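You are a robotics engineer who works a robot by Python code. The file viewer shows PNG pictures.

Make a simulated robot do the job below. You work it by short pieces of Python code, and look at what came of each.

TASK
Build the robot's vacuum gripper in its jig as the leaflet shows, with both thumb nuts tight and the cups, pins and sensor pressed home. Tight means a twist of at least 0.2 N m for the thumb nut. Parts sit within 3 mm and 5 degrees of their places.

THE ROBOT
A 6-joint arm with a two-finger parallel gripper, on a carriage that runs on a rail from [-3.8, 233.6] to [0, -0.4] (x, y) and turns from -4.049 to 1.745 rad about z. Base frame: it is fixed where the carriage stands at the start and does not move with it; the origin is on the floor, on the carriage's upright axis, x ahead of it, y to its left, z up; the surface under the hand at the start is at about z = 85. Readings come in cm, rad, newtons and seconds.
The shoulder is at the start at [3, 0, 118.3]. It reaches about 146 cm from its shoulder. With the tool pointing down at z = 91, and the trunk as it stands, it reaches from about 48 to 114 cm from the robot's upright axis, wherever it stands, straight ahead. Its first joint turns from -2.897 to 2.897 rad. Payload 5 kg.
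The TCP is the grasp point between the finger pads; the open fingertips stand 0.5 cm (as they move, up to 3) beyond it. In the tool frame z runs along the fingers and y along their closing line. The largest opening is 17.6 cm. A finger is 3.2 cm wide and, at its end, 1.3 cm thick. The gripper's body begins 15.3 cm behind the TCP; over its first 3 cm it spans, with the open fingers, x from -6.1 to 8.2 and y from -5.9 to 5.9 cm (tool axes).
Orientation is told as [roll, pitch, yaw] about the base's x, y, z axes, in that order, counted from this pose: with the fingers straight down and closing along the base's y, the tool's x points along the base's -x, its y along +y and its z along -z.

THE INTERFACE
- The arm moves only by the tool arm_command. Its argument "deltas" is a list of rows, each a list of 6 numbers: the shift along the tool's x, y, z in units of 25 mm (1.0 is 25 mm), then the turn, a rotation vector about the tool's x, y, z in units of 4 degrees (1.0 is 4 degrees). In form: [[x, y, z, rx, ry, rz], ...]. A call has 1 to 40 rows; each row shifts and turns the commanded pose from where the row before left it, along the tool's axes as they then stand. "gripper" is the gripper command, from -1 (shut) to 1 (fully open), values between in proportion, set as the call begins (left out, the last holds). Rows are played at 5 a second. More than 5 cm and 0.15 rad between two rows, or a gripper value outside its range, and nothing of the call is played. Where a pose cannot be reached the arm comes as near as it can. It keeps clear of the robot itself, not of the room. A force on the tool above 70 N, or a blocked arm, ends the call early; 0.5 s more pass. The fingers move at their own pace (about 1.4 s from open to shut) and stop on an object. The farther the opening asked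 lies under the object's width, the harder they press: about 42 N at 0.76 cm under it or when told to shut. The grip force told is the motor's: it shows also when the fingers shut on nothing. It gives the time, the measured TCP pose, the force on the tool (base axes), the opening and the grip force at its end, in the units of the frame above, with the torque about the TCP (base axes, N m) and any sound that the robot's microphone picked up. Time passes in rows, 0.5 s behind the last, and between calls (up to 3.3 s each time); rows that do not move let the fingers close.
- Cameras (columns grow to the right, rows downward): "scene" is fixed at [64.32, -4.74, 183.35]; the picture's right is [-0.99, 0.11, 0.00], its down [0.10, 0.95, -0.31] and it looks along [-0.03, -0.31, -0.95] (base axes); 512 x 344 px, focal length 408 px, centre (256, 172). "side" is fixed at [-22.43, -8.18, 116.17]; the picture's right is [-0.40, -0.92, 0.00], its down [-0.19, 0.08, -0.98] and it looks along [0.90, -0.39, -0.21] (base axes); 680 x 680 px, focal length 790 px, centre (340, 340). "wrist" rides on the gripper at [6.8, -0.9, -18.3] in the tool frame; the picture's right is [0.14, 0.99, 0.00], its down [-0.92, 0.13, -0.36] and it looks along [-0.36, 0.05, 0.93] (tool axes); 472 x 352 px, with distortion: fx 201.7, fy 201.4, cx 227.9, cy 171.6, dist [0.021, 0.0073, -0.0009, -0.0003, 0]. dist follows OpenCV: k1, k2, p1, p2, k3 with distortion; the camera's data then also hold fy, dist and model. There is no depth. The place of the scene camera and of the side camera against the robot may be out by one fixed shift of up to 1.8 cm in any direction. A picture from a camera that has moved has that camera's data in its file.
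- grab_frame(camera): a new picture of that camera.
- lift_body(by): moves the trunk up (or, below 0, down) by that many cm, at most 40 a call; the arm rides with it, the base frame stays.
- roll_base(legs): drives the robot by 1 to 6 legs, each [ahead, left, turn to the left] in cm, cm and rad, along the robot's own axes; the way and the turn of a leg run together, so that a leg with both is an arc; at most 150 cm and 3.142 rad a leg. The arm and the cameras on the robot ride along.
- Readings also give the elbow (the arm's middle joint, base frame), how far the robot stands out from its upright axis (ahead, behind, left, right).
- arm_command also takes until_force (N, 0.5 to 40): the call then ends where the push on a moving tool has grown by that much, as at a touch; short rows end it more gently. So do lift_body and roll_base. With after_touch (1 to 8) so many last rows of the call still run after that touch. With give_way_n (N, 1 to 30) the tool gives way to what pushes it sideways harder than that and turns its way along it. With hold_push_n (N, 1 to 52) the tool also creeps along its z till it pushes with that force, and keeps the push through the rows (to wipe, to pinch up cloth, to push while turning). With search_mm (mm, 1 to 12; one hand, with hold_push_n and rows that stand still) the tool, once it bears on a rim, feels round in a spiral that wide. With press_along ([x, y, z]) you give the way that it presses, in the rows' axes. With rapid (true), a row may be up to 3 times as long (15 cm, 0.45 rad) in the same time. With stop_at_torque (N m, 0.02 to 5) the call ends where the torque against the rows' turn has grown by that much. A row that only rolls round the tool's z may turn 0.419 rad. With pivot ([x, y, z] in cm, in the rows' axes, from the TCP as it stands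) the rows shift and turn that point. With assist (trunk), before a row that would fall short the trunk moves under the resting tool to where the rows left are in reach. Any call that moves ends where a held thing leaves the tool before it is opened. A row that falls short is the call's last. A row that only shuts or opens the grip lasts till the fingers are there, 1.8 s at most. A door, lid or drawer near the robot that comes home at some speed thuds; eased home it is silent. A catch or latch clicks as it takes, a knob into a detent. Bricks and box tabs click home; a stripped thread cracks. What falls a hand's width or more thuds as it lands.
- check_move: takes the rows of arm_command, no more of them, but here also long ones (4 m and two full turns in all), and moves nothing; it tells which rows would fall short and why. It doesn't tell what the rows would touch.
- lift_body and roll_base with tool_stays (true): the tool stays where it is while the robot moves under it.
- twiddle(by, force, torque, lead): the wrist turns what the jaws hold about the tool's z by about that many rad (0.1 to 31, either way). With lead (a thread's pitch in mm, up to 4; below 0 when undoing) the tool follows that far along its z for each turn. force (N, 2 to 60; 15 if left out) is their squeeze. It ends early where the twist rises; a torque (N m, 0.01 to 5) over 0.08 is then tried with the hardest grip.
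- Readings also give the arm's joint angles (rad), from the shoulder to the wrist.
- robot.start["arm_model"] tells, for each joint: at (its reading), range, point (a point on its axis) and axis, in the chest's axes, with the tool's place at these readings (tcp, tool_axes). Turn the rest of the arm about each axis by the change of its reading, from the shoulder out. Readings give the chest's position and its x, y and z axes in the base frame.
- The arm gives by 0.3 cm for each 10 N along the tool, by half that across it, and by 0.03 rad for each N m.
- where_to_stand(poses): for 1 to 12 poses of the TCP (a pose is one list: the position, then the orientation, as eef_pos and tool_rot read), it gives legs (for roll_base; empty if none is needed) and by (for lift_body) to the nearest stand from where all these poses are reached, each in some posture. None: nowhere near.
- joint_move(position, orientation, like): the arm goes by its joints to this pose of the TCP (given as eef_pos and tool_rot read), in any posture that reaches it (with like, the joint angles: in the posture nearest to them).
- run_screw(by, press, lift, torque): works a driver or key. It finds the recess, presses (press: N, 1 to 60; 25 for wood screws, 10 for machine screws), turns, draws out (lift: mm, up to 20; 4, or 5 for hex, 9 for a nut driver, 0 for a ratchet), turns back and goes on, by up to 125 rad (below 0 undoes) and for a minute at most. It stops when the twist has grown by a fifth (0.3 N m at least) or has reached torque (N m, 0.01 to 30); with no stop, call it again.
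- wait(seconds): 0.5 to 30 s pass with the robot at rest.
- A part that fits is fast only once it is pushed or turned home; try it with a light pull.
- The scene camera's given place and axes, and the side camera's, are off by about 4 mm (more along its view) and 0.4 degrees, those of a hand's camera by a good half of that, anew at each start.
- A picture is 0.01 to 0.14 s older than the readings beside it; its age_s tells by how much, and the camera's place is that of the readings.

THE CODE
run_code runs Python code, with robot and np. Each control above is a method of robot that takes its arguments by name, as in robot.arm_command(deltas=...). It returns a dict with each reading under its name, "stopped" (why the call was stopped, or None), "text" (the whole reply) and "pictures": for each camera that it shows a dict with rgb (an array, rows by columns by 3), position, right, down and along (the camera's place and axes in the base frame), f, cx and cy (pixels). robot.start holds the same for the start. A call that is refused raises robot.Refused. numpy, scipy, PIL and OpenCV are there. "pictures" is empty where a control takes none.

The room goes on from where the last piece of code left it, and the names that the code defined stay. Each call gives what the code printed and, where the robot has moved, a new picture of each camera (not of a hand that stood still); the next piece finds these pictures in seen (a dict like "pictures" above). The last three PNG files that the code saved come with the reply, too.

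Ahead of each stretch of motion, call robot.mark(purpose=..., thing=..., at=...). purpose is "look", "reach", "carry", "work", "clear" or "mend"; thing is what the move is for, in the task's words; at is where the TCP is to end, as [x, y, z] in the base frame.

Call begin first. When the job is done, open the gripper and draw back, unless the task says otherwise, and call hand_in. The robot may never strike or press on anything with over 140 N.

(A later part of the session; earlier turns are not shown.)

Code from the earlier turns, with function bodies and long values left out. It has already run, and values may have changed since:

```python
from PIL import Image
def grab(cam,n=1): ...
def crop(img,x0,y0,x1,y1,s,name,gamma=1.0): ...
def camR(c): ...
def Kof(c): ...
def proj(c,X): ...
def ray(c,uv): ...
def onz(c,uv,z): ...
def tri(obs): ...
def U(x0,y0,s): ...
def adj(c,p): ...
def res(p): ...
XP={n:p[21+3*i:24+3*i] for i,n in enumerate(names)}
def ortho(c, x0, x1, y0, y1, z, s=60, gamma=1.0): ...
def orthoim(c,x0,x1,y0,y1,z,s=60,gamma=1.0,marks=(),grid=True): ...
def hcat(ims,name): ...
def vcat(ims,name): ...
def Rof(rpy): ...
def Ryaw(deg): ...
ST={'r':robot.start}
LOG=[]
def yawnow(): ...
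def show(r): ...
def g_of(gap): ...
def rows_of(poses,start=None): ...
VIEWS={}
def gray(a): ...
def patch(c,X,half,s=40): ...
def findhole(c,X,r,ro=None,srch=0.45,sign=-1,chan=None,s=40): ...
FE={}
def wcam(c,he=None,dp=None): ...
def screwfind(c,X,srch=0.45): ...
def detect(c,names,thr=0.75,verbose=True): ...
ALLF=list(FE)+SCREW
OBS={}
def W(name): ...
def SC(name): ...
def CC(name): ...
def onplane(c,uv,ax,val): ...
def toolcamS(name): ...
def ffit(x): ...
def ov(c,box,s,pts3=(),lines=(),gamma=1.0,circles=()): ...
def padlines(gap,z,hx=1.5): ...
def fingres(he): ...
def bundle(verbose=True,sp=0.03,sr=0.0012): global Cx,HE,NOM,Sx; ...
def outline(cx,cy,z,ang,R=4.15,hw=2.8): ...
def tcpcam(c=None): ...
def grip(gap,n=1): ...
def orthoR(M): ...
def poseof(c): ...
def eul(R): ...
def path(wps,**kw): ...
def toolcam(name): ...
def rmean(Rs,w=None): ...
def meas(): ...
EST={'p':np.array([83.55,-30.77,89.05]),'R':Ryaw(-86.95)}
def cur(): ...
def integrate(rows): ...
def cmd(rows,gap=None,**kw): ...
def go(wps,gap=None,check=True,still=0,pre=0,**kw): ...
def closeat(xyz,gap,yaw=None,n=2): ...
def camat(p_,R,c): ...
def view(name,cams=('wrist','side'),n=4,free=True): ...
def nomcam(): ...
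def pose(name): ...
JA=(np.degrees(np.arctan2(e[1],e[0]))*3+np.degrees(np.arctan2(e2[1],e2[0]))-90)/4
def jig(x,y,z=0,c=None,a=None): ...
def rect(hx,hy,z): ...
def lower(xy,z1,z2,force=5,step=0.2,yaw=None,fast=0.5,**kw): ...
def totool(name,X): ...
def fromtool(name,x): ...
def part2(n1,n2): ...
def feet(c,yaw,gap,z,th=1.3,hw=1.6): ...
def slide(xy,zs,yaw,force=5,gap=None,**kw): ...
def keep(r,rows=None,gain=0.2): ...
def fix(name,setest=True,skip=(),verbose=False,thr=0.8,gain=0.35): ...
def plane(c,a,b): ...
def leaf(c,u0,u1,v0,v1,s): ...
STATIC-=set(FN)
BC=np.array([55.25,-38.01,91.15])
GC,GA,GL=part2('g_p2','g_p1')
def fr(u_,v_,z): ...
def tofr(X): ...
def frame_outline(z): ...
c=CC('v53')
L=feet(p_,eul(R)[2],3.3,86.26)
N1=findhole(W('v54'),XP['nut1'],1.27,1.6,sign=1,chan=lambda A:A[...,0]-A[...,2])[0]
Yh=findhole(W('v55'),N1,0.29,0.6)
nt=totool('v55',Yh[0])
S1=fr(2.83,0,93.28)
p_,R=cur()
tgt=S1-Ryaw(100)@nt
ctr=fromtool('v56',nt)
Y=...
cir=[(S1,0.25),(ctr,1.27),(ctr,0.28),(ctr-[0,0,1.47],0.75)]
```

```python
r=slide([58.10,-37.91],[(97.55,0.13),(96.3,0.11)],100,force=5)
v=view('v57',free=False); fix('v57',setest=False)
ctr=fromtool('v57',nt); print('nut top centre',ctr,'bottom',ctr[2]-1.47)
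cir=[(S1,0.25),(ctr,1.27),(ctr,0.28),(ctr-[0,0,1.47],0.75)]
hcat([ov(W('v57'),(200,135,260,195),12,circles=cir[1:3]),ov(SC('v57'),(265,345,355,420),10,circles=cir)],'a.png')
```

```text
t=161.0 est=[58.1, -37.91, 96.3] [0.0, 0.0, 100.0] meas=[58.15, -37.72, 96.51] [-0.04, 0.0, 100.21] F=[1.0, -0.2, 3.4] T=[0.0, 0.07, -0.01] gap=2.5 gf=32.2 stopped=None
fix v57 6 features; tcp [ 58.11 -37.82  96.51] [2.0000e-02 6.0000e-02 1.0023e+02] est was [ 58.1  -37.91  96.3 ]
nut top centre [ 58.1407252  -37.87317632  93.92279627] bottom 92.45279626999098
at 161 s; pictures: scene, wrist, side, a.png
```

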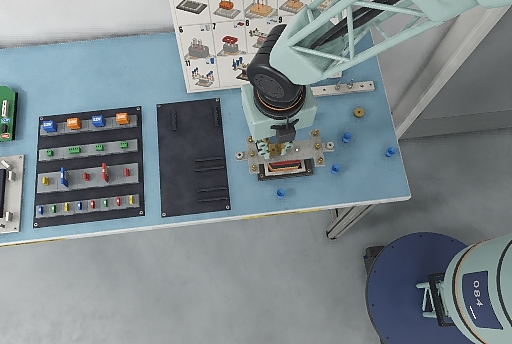

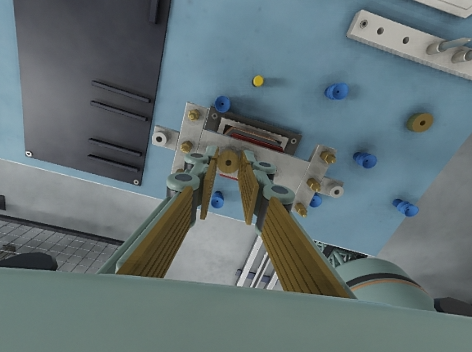

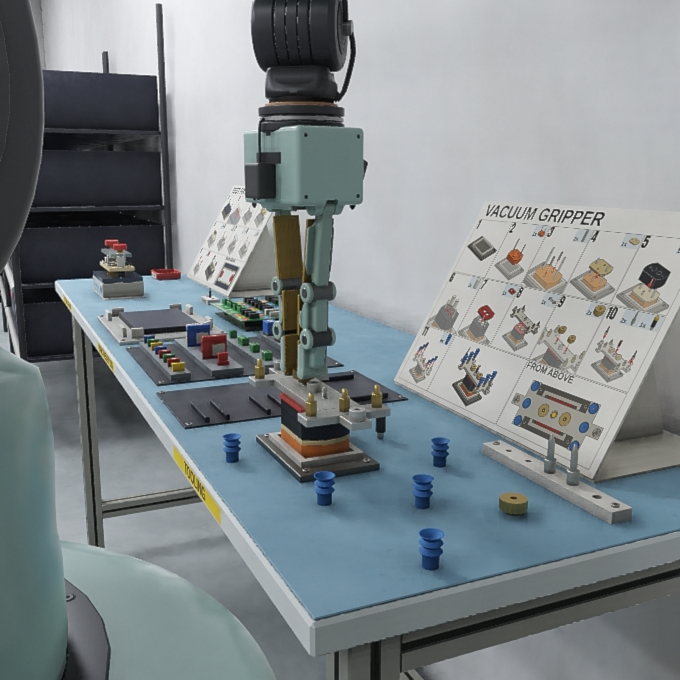

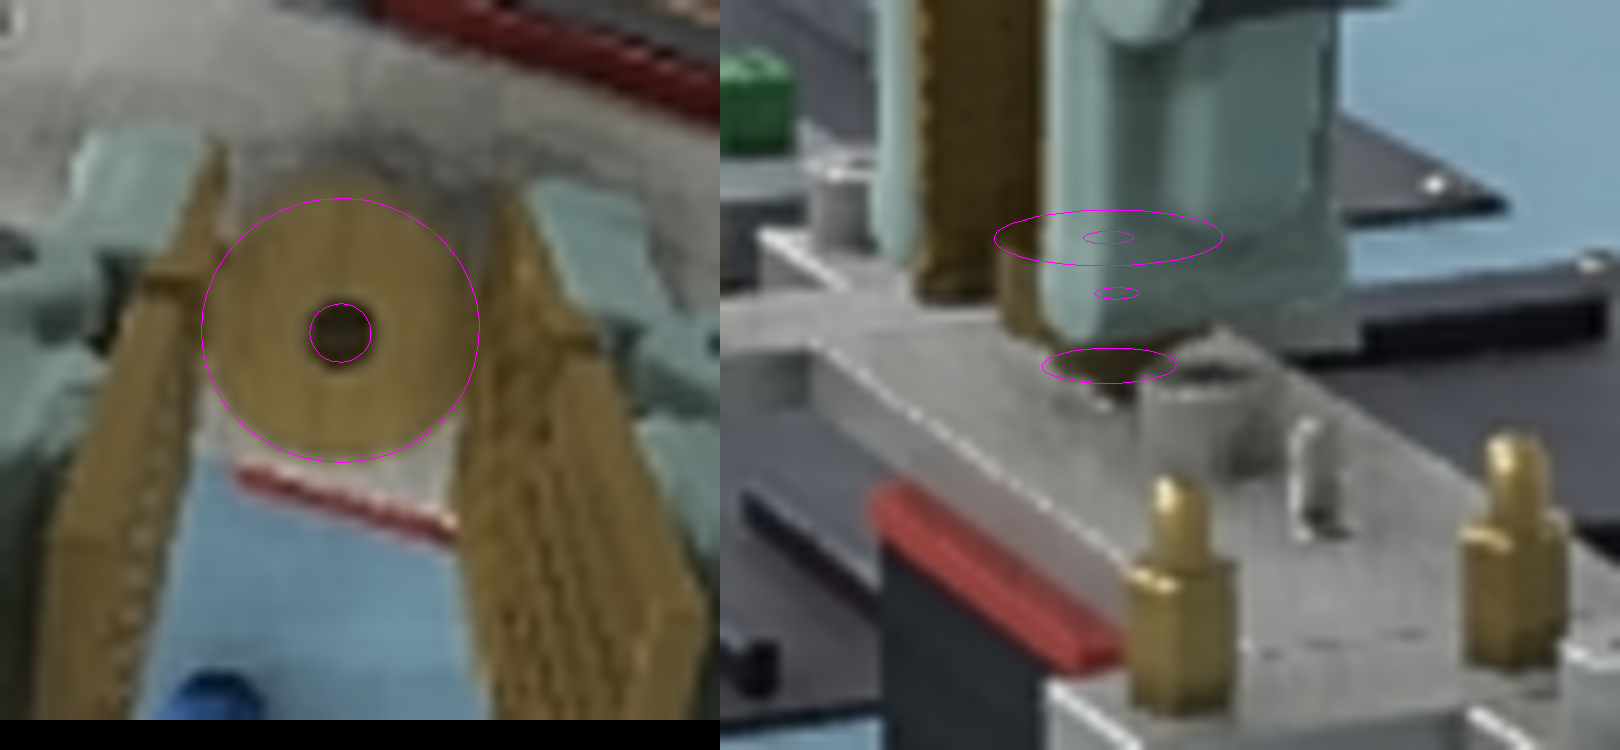

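```python
robot.mark(purpose='work',thing='screw down the first thumb nut',at=[58.12,-37.94,96.25])
p_,R=cur()
def roll_rows(total_deg,peak=18.):
    n=int(np.ceil(abs(total_deg)/peak))+2
    w_=np.ones(n); w_[[0,-1]]=0.33; w_[[1,-2]]=0.7; w_*=total_deg/w_.sum()
    return [[0,0,0,0,0,float(a/4)] for a in w_]
rows=rows_of([(np.array([58.115,-37.95,96.28]),R)])+roll_rows(190)
r=cmd(rows,stop_at_torque=0.15); ST['yaw']=-90
v=view('v58',free=False); fix('v58',setest=False)
ctr=fromtool('v58',nt); print('nut top centre',ctr,'bottom',ctr[2]-1.47)
cir=[(S1,0.25),(ctr,1.27),(ctr,0.28),(ctr-[0,0,1.47],0.75)]
hcat([ov(W('v58'),(200,135,260,195),12,circles=cir[1:3]),ov(SC('v58'),(265,345,355,420),10,circles=cir)],'a.png')
```

```text
t=164.2 est=[58.12, -37.95, 96.28] [0.0, 0.0, -90.0] meas=[57.93, -37.94, 96.37] [-0.18, -0.01, -89.93] F=[-1.3, -1.4, 2.9] T=[-0.01, 0.06, 0.02] gap=2.5 gf=31.7 stopped=None
fix v58 5 features; tcp [ 58.05 -37.94  96.42] [-7.000e-02  2.000e-02 -8.992e+01] est was [ 58.12 -37.95  96.28]
nut top centre [ 58.030044   -37.880657    93.83766543] bottom 92.36766543171295
at 164 s; pictures: scene, wrist, side, a.png
```

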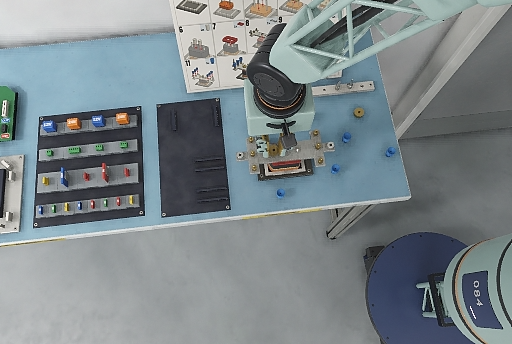

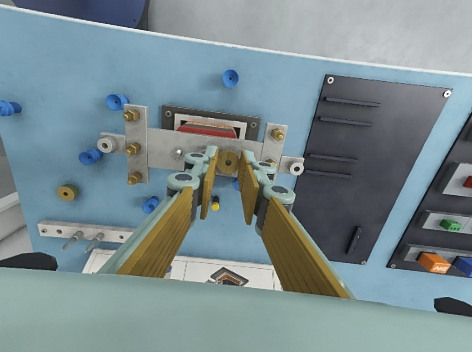

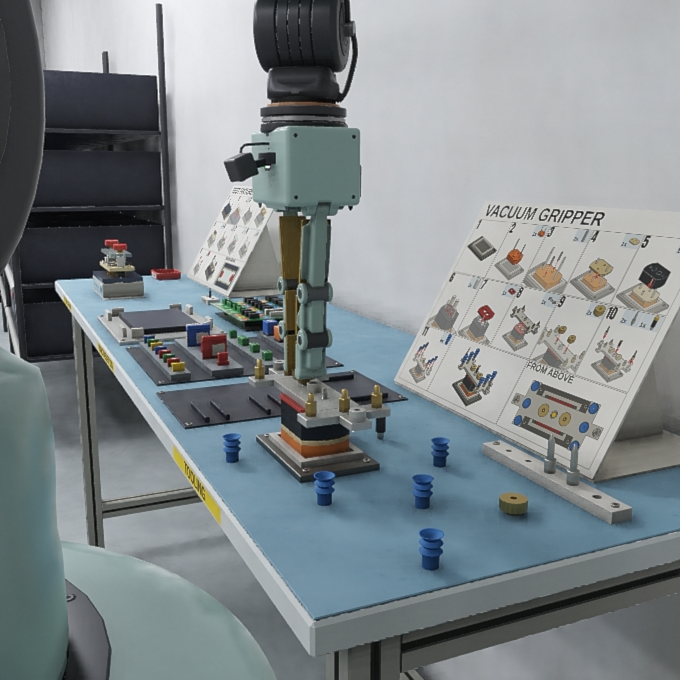

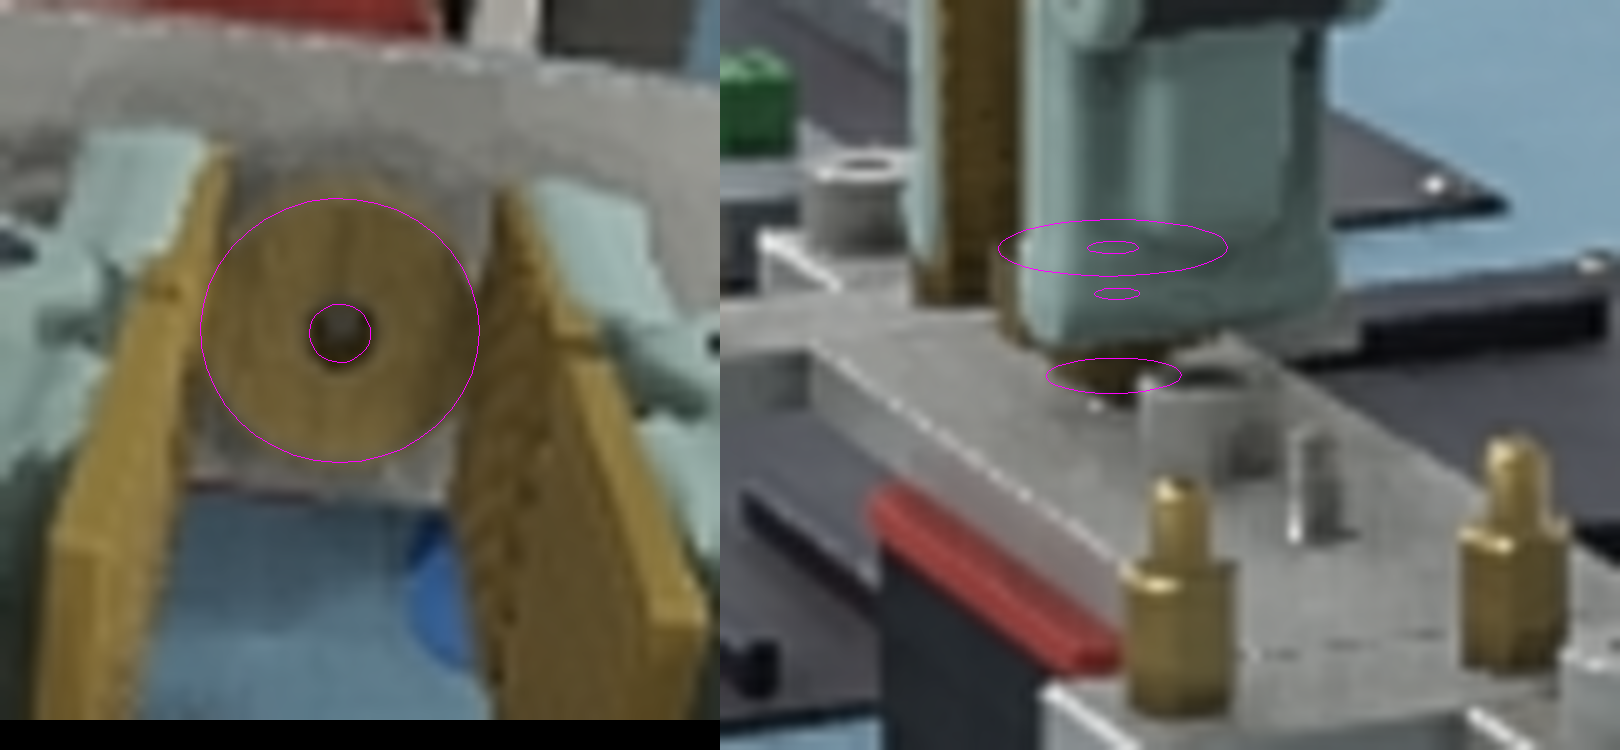

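```python
r=robot.twiddle(by=28,force=15,torque=0.3,lead=0.2); ST['turned']=True; keep(r); ST['turned']=False
print(r['text'])
ST['yaw']=eul(cur()[1])[2]
v=view('v59',free=False); fix('v59',setest=False)
cir=[(np.r_[S1[:2],93.52],1.27),(np.r_[S1[:2],92.05],0.75)]
hcat([ov(W('v59'),(200,135,260,195),12,circles=cir[:1]),ov(SC('v59'),(265,345,355,420),10,circles=cir)],'a.png')
```

```text
t=230.9 est=[58.05, -37.85, 96.23] [-0.87, -0.54, 179.69] meas=[58.05, -37.85, 96.23] [-0.87, -0.54, 179.69] F=[0.1, -0.2, 0.2] T=[-0.02, -0.03, 0.0] gap=3.84 gf=0.0 stopped=None
     {'mean force': [-0.08, -0.11, 0.26], 'fingers rolled': 20.42, 'strokes': 8}
time: 230.9
eef_pos: [58.08, -37.89, 96.15]
tool_rot: [-0.016, -0.009, 3.136]
wrist_force: [0.1, -0.2, 0.2]
mean force: [-0.08, -0.11, 0.26]
ft_torque: [-0.02, -0.03, 0.0]
finger_gap: 3.84
gripper_force: 0.0
joint angles: [0.609, 0.616, 0.0, 2.033, 0.017, 0.508, 2.524]
elbow: [36.66, -23.6, 168.79]
trunk travel left (down, up): [-15.0, 20.0]
robot x, y, heading: [0.35, -0.04, -0.006]
stands out: [67.2, 24.7, 256.8, 45.5]
chest position: [0.07, 0.03, 118.29]
chest axes: [[1.0, 0.0, 0.0], [0.0, 1.0, 0.0], [0.0, 0.0, 1.0]]
fingers rolled: 20.42
strokes: 8
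fix v59 4 features; tcp [ 58.09 -37.95  96.14] [ -0.83  -0.51 179.68] est was [ 58.05 -37.85  96.23]
at 231 s; pictures: scene, wrist, side, a.png
```

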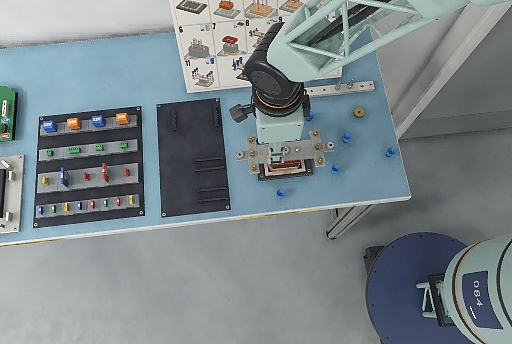

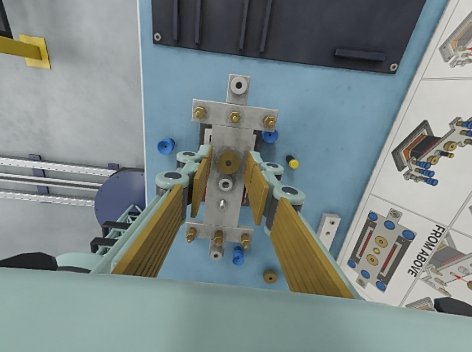

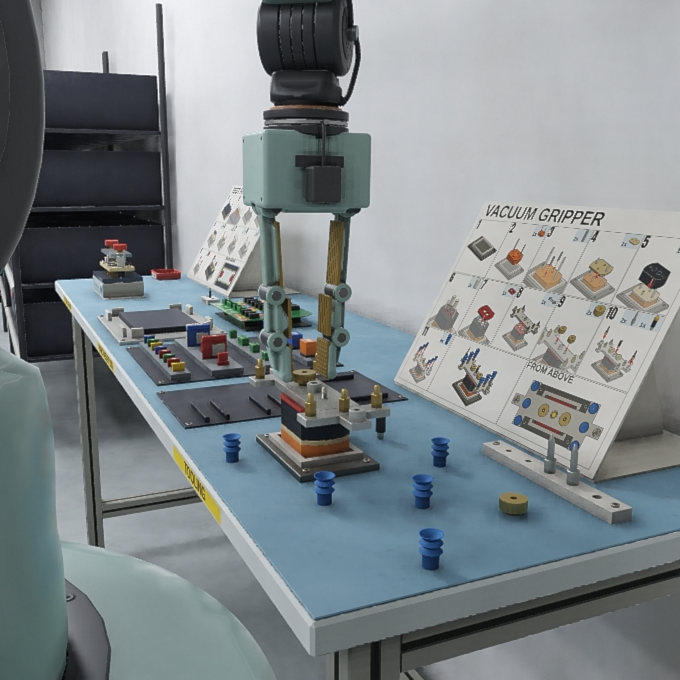

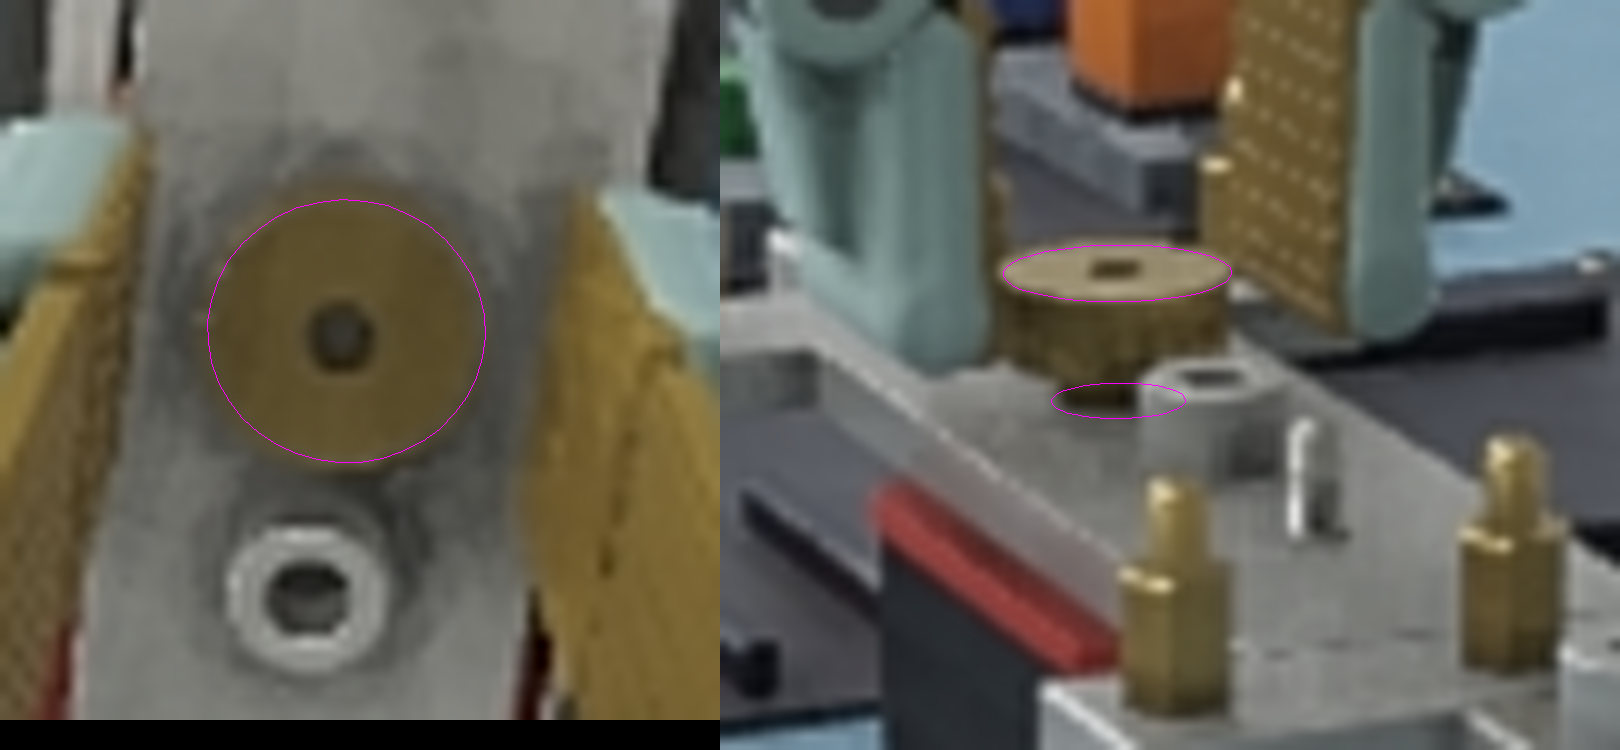

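```python
EST['p']=(pose('v59')[0]*2+EST['p'])/3; EST['R']=pose('v59')[1]
p_,R=cur()
rows=rows_of([(np.array([58.10,-37.95,96.29]),Ryaw(179.7))])+roll_rows(-150,20)
r=cmd(rows,gap=3.3); ST['yaw']=-30.3
r=robot.twiddle(by=8,force=20,torque=0.3,lead=0.2); ST['turned']=True; keep(r); ST['turned']=False
print(r['text'])
ST['yaw']=eul(cur()[1])[2]
v=view('v60',free=False); fix('v60',setest=False)
hcat([ov(W('v60'),(200,135,260,195),12,circles=cir[:1]),ov(SC('v60'),(265,345,355,420),10,circles=cir)],'a.png')
```

```text
t=233.6 est=[58.09, -37.97, 96.3] [0.02, -0.03, -30.23] meas=[58.04, -38.04, 96.32] [0.08, -0.15, -29.94] F=[0.2, 0.4, -0.3] T=[0.0, 0.0, -0.01] gap=3.33 gf=0.0 stopped=None
t=246.3 est=[57.97, -37.97, 96.23] [-0.33, -0.07, -140.49] meas=[57.97, -37.97, 96.23] [-0.33, -0.07, -140.49] F=[0.1, 0.7, 0.4] T=[0.02, 0.01, -0.01] gap=3.8 gf=0.0 stopped=the twist at the wrist rose to the torque asked for
     {'mean force': [-0.3, 0.47, -0.02], 'fingers rolled': 1.501, 'strokes': 3}
time: 246.3
eef_pos: [57.95, -38.02, 96.21]
tool_rot: [-0.004, -0.001, -2.451]
wrist_force: [0.1, 0.7, 0.4]
mean force: [-0.3, 0.47, -0.02]
ft_torque: [0.02, 0.01, -0.01]
finger_gap: 3.8
gripper_force: 0.0
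joint angles: [0.606, 0.611, 0.0, 2.04, 0.002, 0.496, 1.845]
elbow: [36.54, -23.45, 168.67]
trunk travel left (down, up): [-15.0, 20.0]
robot x, y, heading: [0.35, -0.04, -0.006]
stands out: [65.3, 24.7, 256.8, 45.3]
chest position: [0.07, 0.03, 118.29]
chest axes: [[1.0, 0.0, 0.0], [0.0, 1.0, 0.0], [0.0, 0.0, 1.0]]
fingers rolled: 1.501
strokes: 3
stopped: the twist at the wrist rose to the torque asked for
fix v60 4 features; tcp [ 58.02 -38.03  96.27] [-2.8000e-01 -8.0000e-02 -1.4053e+02] est was [ 57.97 -37.97  96.23]
at 246 s; pictures: scene, wrist, side, a.png
```

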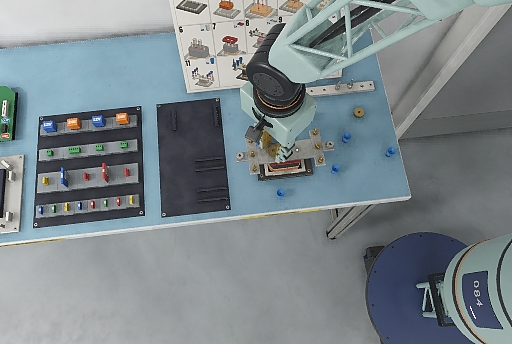

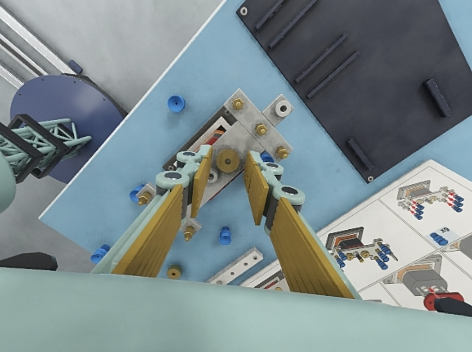

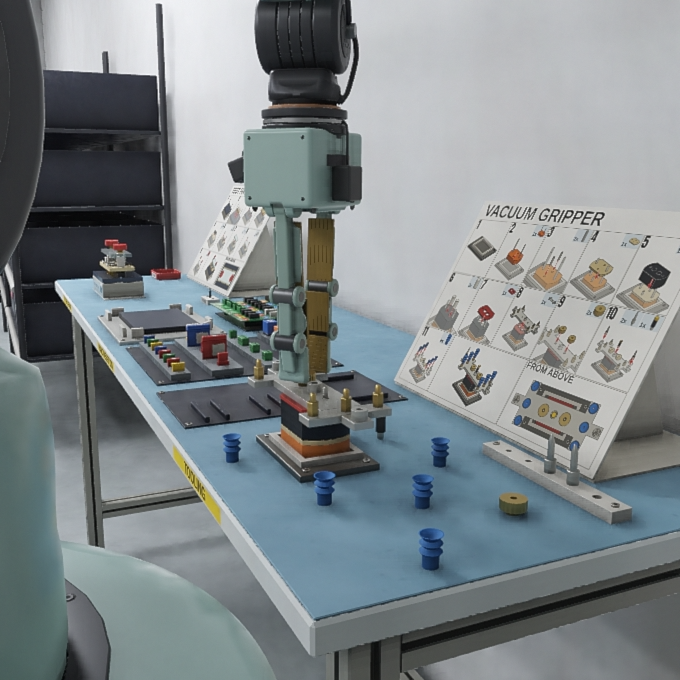

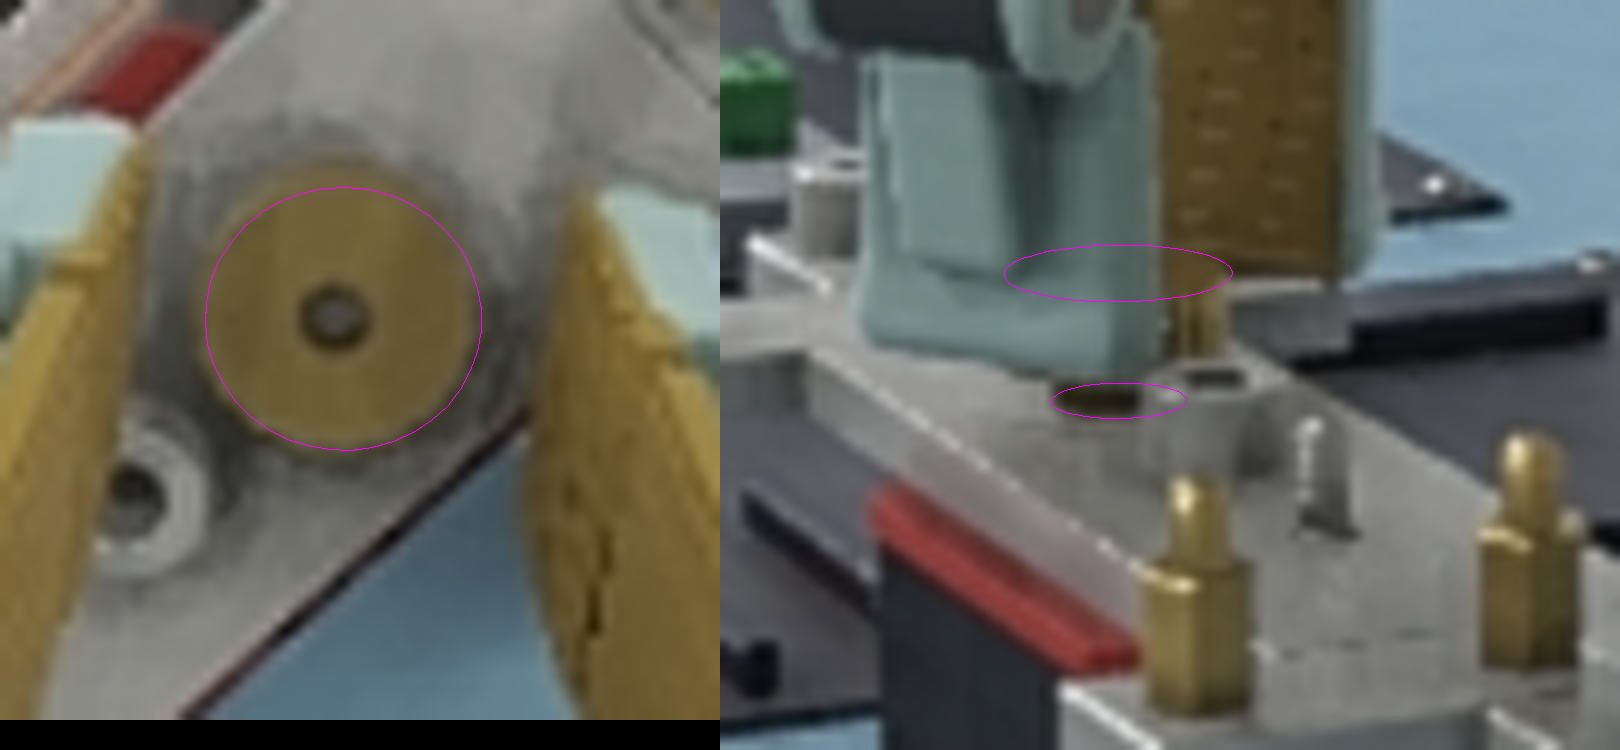

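```python
EST['p']=(pose('v60')[0]*2+EST['p'])/3; EST['R']=pose('v60')[1]; ST['yaw']=-140.5
p_,R=cur(); N2=XP['nut2']
robot.mark(purpose='reach',thing='second thumb nut',at=[N2[0],N2[1],88.75])
r=go([(p_[0],p_[1],99.2,-138),(N2[0],N2[1],98.6,-32),(N2[0],N2[1],90.3,-20)],gap=3.3,v=17,blend=2.5,w=39)
v=view('v61',('wrist','side','scene')); fix('v61')
p_,R=pose('v61'); print(XP['nut2'],findhole(W('v61'),XP['nut2'],0.29,0.6))
L=feet(p_,eul(R)[2],3.3,86.26)
hcat([ov(W('v61'),(170,110,290,210),7,lines=L,circles=[(XP['nut2'],1.27)]),ov(SC('v61'),(245,350,395,450),7,circles=cir)],'a.png')
```

```text
t=250.8 est=[34.02, -49.0, 90.34] [-0.04, -0.0, -20.08] meas=[34.11, -48.84, 90.48] [-0.2, -0.02, -20.39] F=[-0.3, 0.2, 0.2] T=[-0.03, 0.0, 0.06] gap=3.31 gf=0.1 stopped=None
fix v61 4 features; tcp [ 34.13 -48.83  90.46] [ -0.06  -0.05 -20.23] est was [ 34.02 -49.    90.34]
[ 33.98981831 -49.05184481  86.27334648] (array([ 33.97768357, -49.05226341,  86.27334648]), array([225.74081226, 157.68061636]), 0.9115550518035889)
at 251 s; pictures: scene, wrist, side, a.png
```

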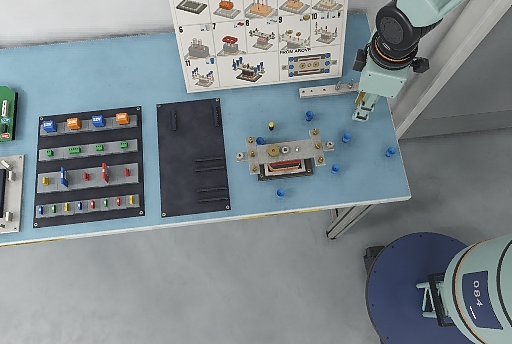

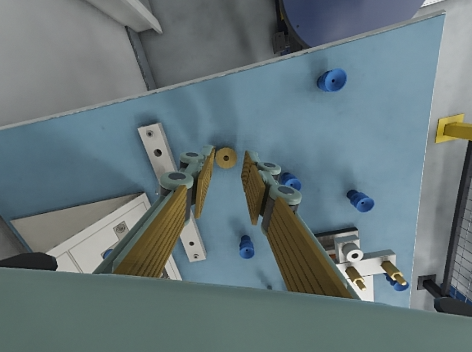

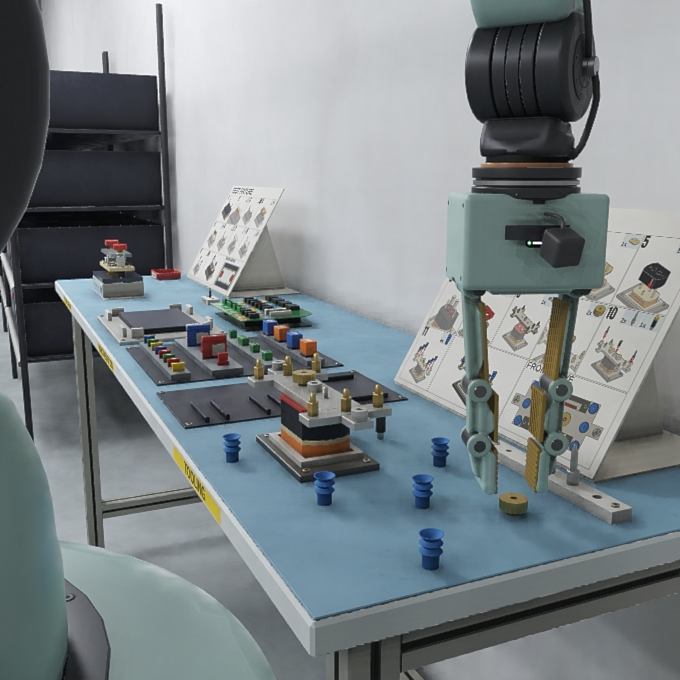

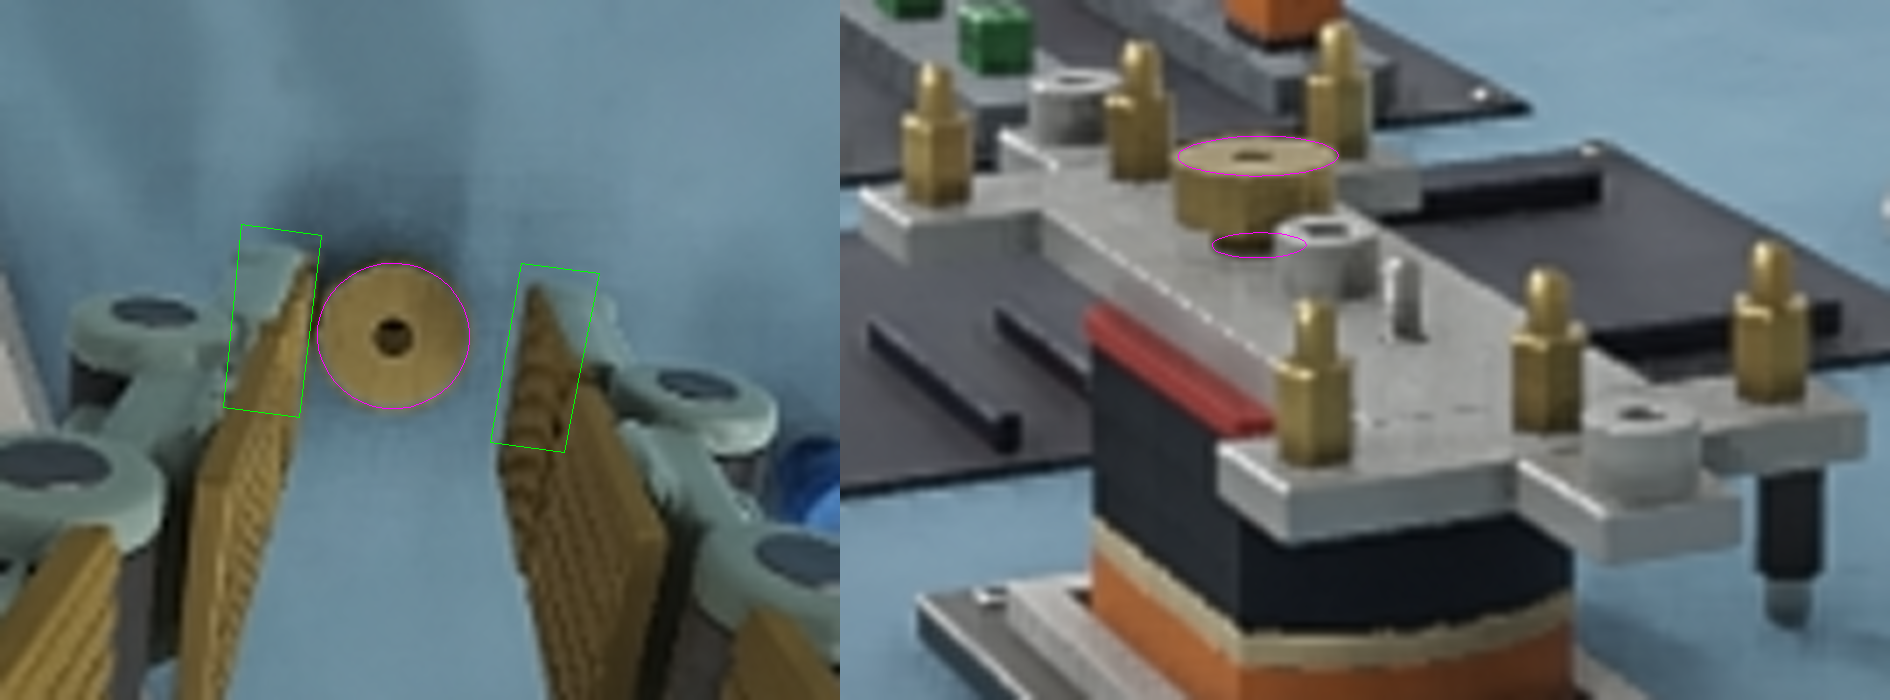

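```python
EST['p']=EST['p']+0.55*(pose('v61')[0]-EST['p'])
N2=findhole(W('v61'),XP['nut2'],0.29,0.6)[0]
r=go([(N2[0],N2[1],88.77,-20)],v=6)
r=closeat([N2[0],N2[1],None],1.85,n=2)
STATIC.discard('nut2')
v=view('v62'); fix('v62')
Yh=findhole(W('v62'),N2,0.29,0.6); nt=totool('v62',Yh[0]); print('nut in tool',nt,Yh[2])
assert 2.1<ST['r']['finger_gap']<2.8
def frame_from(name,verbose=True):
    global GC,GA
    o={}
    for n in('g_p1','g_p2'):
        Y,q,s_=findhole(W(name),fr(10.755 if n=='g_p1' else -10.755,0,93.05),0.33,0.6,srch=0.6)
        if verbose: print(n,None if Y is None else Y.round(3),round(s_,2))
        if Y is not None and s_>0.8: o[n]=Y
    if len(o)==2:
        XP.update(o); GC,GA,_=part2('g_p2','g_p1'); print('frame',GC.round(3),round(GA,2))
    return o
for n in('g_p1','g_p2','g_c'): OBS['v53'].pop(n,None)
us=U(245,350,7)
a_=onplane(SC('v61'),us(1638-840,414),0,44.53); b_=onplane(SC('v61'),us(1075-840,80),0,66.04); print(a_,b_)
GC=np.r_[(a_+b_)[:2]/2,93.05]; GA=np.degrees(np.arctan2(b_[1]-a_[1],b_[0]-a_[0])); print(GC,GA)
S2=fr(-2.92,0,93.28); p_,R=cur(); tgt=S2-Ryaw(110)@nt; print(S2,tgt)
robot.mark(purpose='carry',thing='second thumb nut onto the near stud',at=[tgt[0],tgt[1],96.5])
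r=go([(p_[0],p_[1],99.8,8),(tgt[0],tgt[1],99.8,102),(tgt[0],tgt[1],97.8,110)],v=15,blend=2.5,w=39)
v=view('v63'); fix('v63'); frame_from('v63')
ctr=fromtool('v63',nt); S2=fr(-2.92,0,93.28); print('nut top centre',ctr,'stud',S2)
cir2=[(S2,0.25),(ctr,1.27),(ctr,0.28),(ctr-[0,0,1.47],0.75)]
hcat([ov(W('v63'),(170,110,290,210),7,circles=cir2),ov(SC('v63'),(275,355,365,430),10,circles=cir2)],'a.png')
```

```text
t=251.9 est=[33.94, -49.07, 88.74] [-0.05, -0.01, -20.08] meas=[33.79, -49.14, 88.6] [-0.23, -0.06, -20.38] F=[-0.2, -0.4, -0.1] T=[0.0, -0.04, 0.03] gap=3.31 gf=0.1 stopped=None
t=253.1 est=[33.97, -49.08, 88.68] [-0.08, -0.02, -20.14] meas=[33.96, -49.21, 88.47] [-0.21, -0.05, -20.4] F=[0.2, 0.0, 2.4] T=[0.03, -0.03, 0.0] gap=2.56 gf=32.5 stopped=None
     {'mean force': [-0.44, 0.18, 2.77]}
fix v62 3 features; tcp [ 33.92 -49.14  88.62] [ -0.14  -0.05 -20.31] est was [ 33.97 -49.08  88.68]
nut in tool [-0.06560944  0.00380635  2.34511108] 0.8446357846260071
[ 44.53       -38.31725824  93.04634783] [ 66.04       -37.63502766  93.02278858]
[ 55.285      -37.97614295  93.05      ] 1.8166356911214538
[ 52.3664676  -38.06870976  93.28      ] [ 52.39248414 -38.12906062  95.62511108]
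t=257.6 est=[52.36, -38.14, 97.79] [0.0, 0.01, 109.93] meas=[52.25, -38.17, 97.76] [-0.0, 0.03, 109.67] F=[0.6, 0.1, -1.4] T=[-0.02, -0.01, 0.04] gap=2.56 gf=32.3 stopped=None
fix v63 6 features; tcp [ 52.32 -38.22  97.75] [-0.0000e+00  6.0000e-02  1.0975e+02] est was [ 52.36 -38.14  97.79]
g_p1 [ 65.95  -37.601  93.05 ] 0.98
g_p2 [ 44.469 -38.408  93.05 ] 0.72
nut top centre [ 52.29397679 -38.1616916   95.40936596] stud [ 52.3664676  -38.06870976  93.28      ]
at 258 s; pictures: scene, wrist, side, a.png
```

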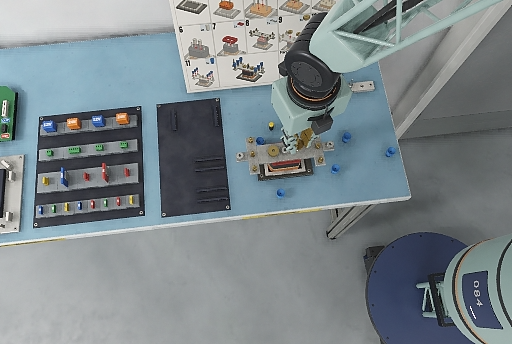

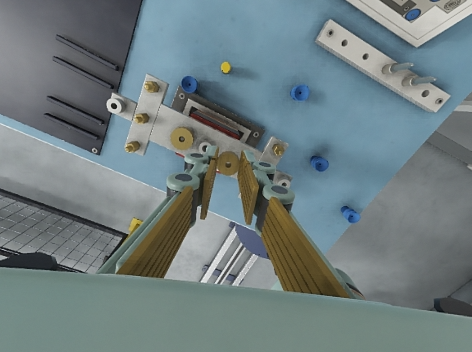

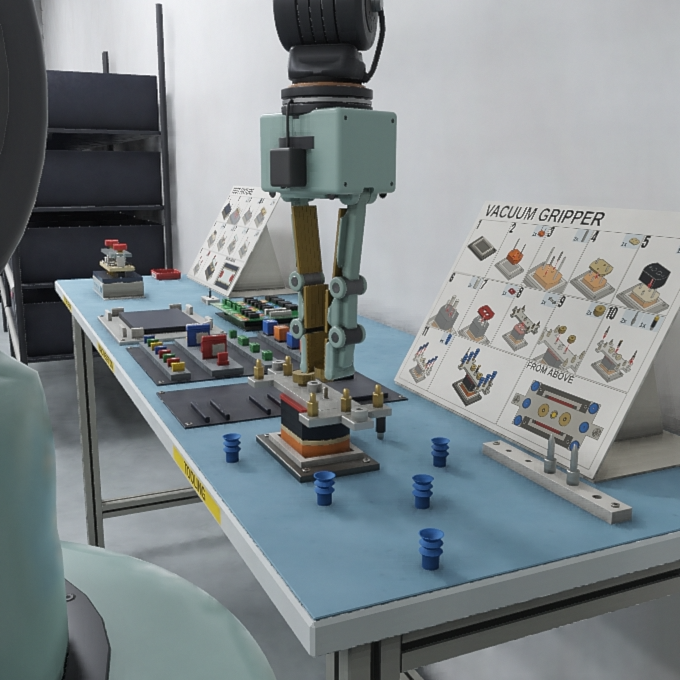

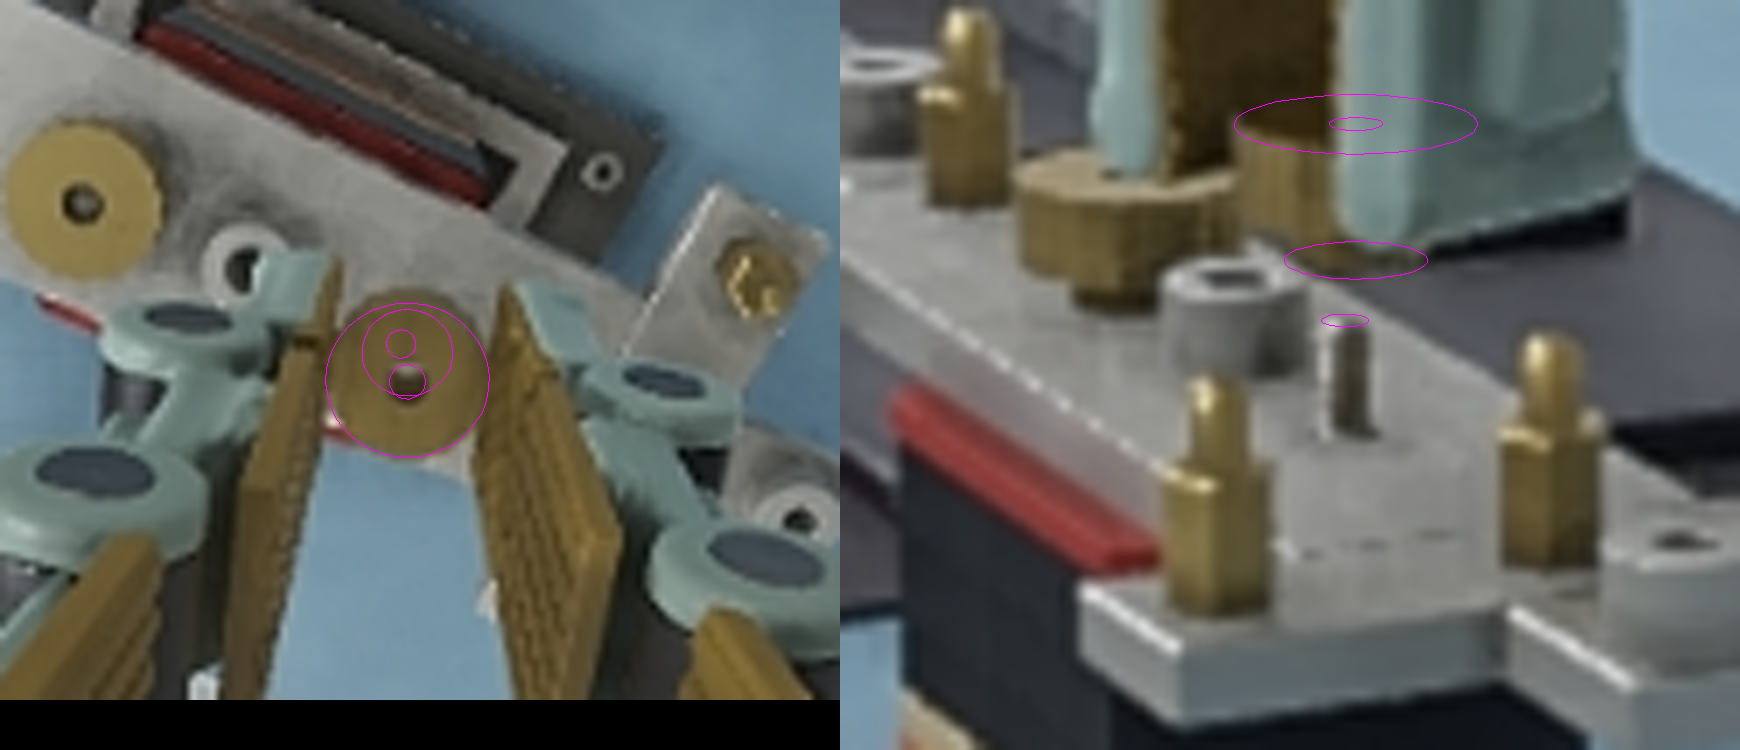

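```python
print(cur(), ST, GC, GA)
```

```text
(array([ 52.34752881, -38.16676485,  97.77829784]), array([[ 3.40934089e-01, -9.40087201e-01,  3.39842063e-05],
       [-9.40087196e-01, -3.40934091e-01, -9.38437647e-05],
       [ 9.98076966e-05,  4.64212733e-08, -9.99999995e-01]])) {'r': {'stopped': None, 'text': "time: 257.6\neef_pos: [52.19, -38.3, 97.69]\ntool_rot: [-0.001, 0.001, 1.913]\nwrist_force: [0.6, 0.1, -1.4]\nft_torque: [-0.02, -0.01, 0.04]\nfinger_gap: 2.56\ngripper_force: 32.3\njoint angles: [0.66, 0.548, 0.0, 2.138, -0.002, 0.456, -2.574]\nelbow: [32.79, -23.09, 171.44]\njoints allow a turn about the tool's z of: [5.585, -0.349]\ntrunk travel left (down, up): [-15.0, 20.0]\nrobot x, y, heading: [0.35, -0.04, -0.006]\nstands out: [59.5, 24.7, 256.8, 46.7]\nchest position: [0.07, 0.04, 118.29]\nchest axes: [[1.0, 0.0, 0.0], [0.0, 1.0, 0.0], [0.0, 0.0, 1.0]]", 'time': 257.6, 'eef_pos': [52.19, -38.3, 97.69], 'tool_rot': [-0.001, 0.001, 1.913], 'wrist_force': [0.6, 0.1, -1.4], 'ft_torque': [-0.02, -0.01, 0.04], 'finger_gap': 2.56, 'gripper_force': 32.3, 'joint angles': [0.66, 0.548, 0.0, 2.138, -0.002, 0.456, -2.574], 'elbow': [32.79, -23.09, 171.44], "joints allow a turn about the tool's z of": [5.585, -0.349], 'trunk travel left (down, up)': [-15.0, 20.0], 'robot x, y, heading': [0.35, -0.04, -0.006], 'stands out': [59.5, 24.7, 256.8, 46.7], 'chest position': [0.07, 0.04, 118.29], 'chest axes': [[1.0, 0.0, 0.0], [0.0, 1.0, 0.0], [0.0, 0.0, 1.0]], 'pictures': {}}, 'yaw_next': np.float64(110.0), 'yaw': np.float64(110.0), 'cam': {'position': array([ 55.44, -44.2 , 116.17]), 'right': array([-0.8857, -0.4643,  0.001 ]), 'down': array([-0.4327,  0.8261,  0.361 ]), 'along': array([-0.1685,  0.3192, -0.9326]), 'f': 201.7, 'cx': 227.9, 'cy': 171.6, 'fy': 201.4, 'dist':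 array([ 0.021 ,  0.0073, -0.0009, -0.0003,  0.    ]), 'model': 'radial', 'age_s': 0.034}, 'turned': False} [ 55.285      -37.97614295  93.05      ] 1.8166356911214538
at 258 s; pictures: none, as the robot has not moved
```

```python
d=VIEWS['v63']
w=W('v63'); 
im1=Image.fromarray(np.clip(np.asarray(w['rgb']),0,255).astype(np.uint8)).resize((944,704),Image.BICUBIC)
im1.save('a.png')
s=robot.grab_frame(camera='side')['pictures']['side']
Image.fromarray(s['rgb']).save('b.png')
for l in LOG[-14:]: print(l['time'],l['eef_pos'],l['tool_rot'],l['wrist_force'],l['finger_gap'],l['stopped'])
```

```text
149.5 [55.32, -38.07, 98.18] [0.001, -0.002, 0.013] [0.2, -0.5, -0.9] 5.35 None
152.0 [51.6, -48.32, 90.33] [0.001, -0.002, 0.013] [0.3, 0.2, 0.4] 3.29 None
153.0 [51.68, -48.48, 88.86] [0.001, -0.002, 0.013] [0.6, -0.2, -0.4] 3.29 None
154.2 [51.74, -48.45, 88.8] [0.001, 0.0, 0.013] [-0.6, -0.7, 0.2] 2.5 None
158.1 [58.1, -37.85, 97.91] [-0.001, 0.0, 1.741] [-0.5, 0.5, 0.6] 2.5 None
161.0 [58.14, -37.89, 96.53] [-0.001, 0.001, 1.749] [1.0, -0.2, 3.4] 2.5 None
164.2 [57.96, -37.96, 96.35] [-0.003, 0.001, -1.57] [-1.3, -1.4, 2.9] 2.5 None
230.9 [58.08, -37.89, 96.15] [-0.016, -0.009, 3.136] [0.1, -0.2, 0.2] 3.84 None
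233.6 [57.99, -38.07, 96.24] [0.002, -0.002, -0.523] [0.2, 0.4, -0.3] 3.33 None
246.3 [57.95, -38.02, 96.21] [-0.004, -0.001, -2.451] [0.1, 0.7, 0.4] 3.8 the twist at the wrist rose to the torque asked for
250.8 [33.99, -48.84, 90.45] [-0.004, 0.0, -0.357] [-0.3, 0.2, 0.2] 3.31 None
251.9 [33.63, -49.05, 88.63] [-0.004, 0.0, -0.357] [-0.2, -0.4, -0.1] 3.31 None
253.1 [33.92, -49.18, 88.52] [-0.004, 0.0, -0.357] [0.2, 0.0, 2.4] 2.56 None
257.6 [52.19, -38.3, 97.69] [-0.001, 0.001, 1.913] [0.6, 0.1, -1.4] 2.56 None
at 258 s; pictures: a.png, b.png
```

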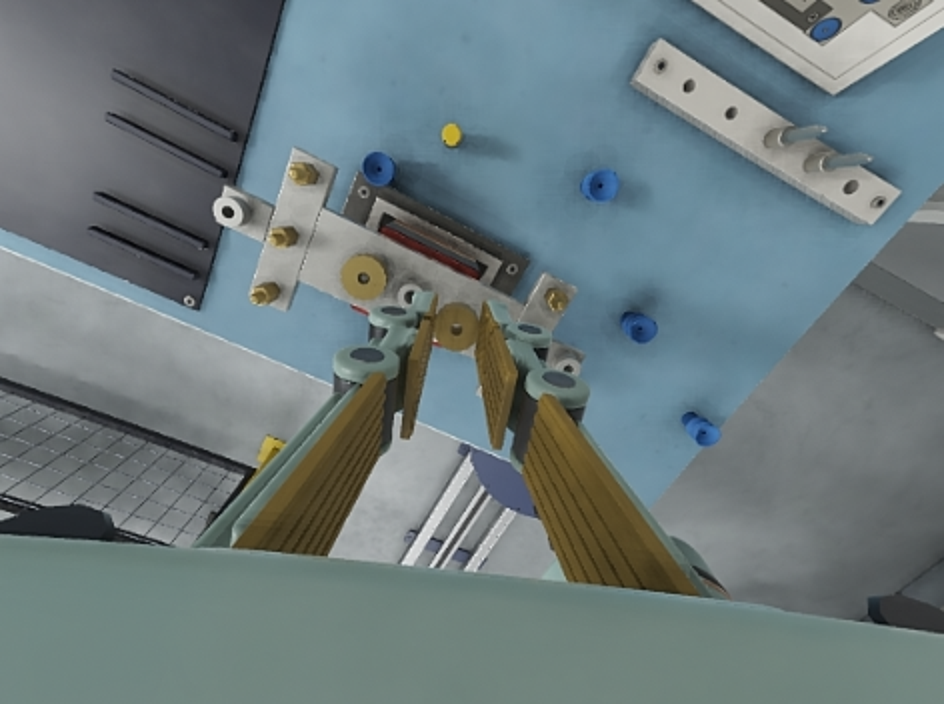

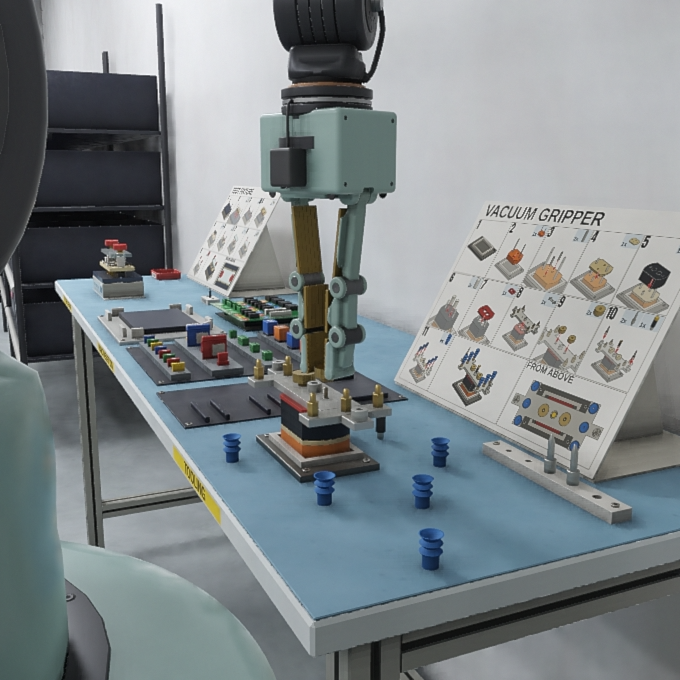

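```python
robot.mark(purpose='carry',thing='second thumb nut',at=[52.36,-38.13,96.25])
r=slide((52.36,-38.13),[(97.25,0.27),(96.15,0.1)],110,force=3.5)
d=view('v64'); fix('v64',setest=False)
c=W('v64'); 
q=proj(c,np.array([52.32,-38.1,93.5]))[0].astype(int)
ov(c,(q[0]-70,q[1]-55,q[0]+70,q[1]+45),6).save('a.png')
```

```text
t=260.8 est=[52.36, -38.13, 96.34] [0.0, 0.0, 110.0] meas=[52.31, -37.96, 96.34] [0.01, -0.04, 110.22] F=[-0.3, -0.2, 0.9] T=[0.04, -0.01, -0.01] gap=2.56 gf=32.8 stopped=stopped in row 13: the force on the tool changed by as much as was ask
fix v64 6 features; tcp [ 52.33 -38.04  96.25] [-1.0000e-02 -1.0000e-02  1.1021e+02] est was [ 52.36 -38.13  96.34]
at 261 s; pictures: scene, wrist, side, a.png
```

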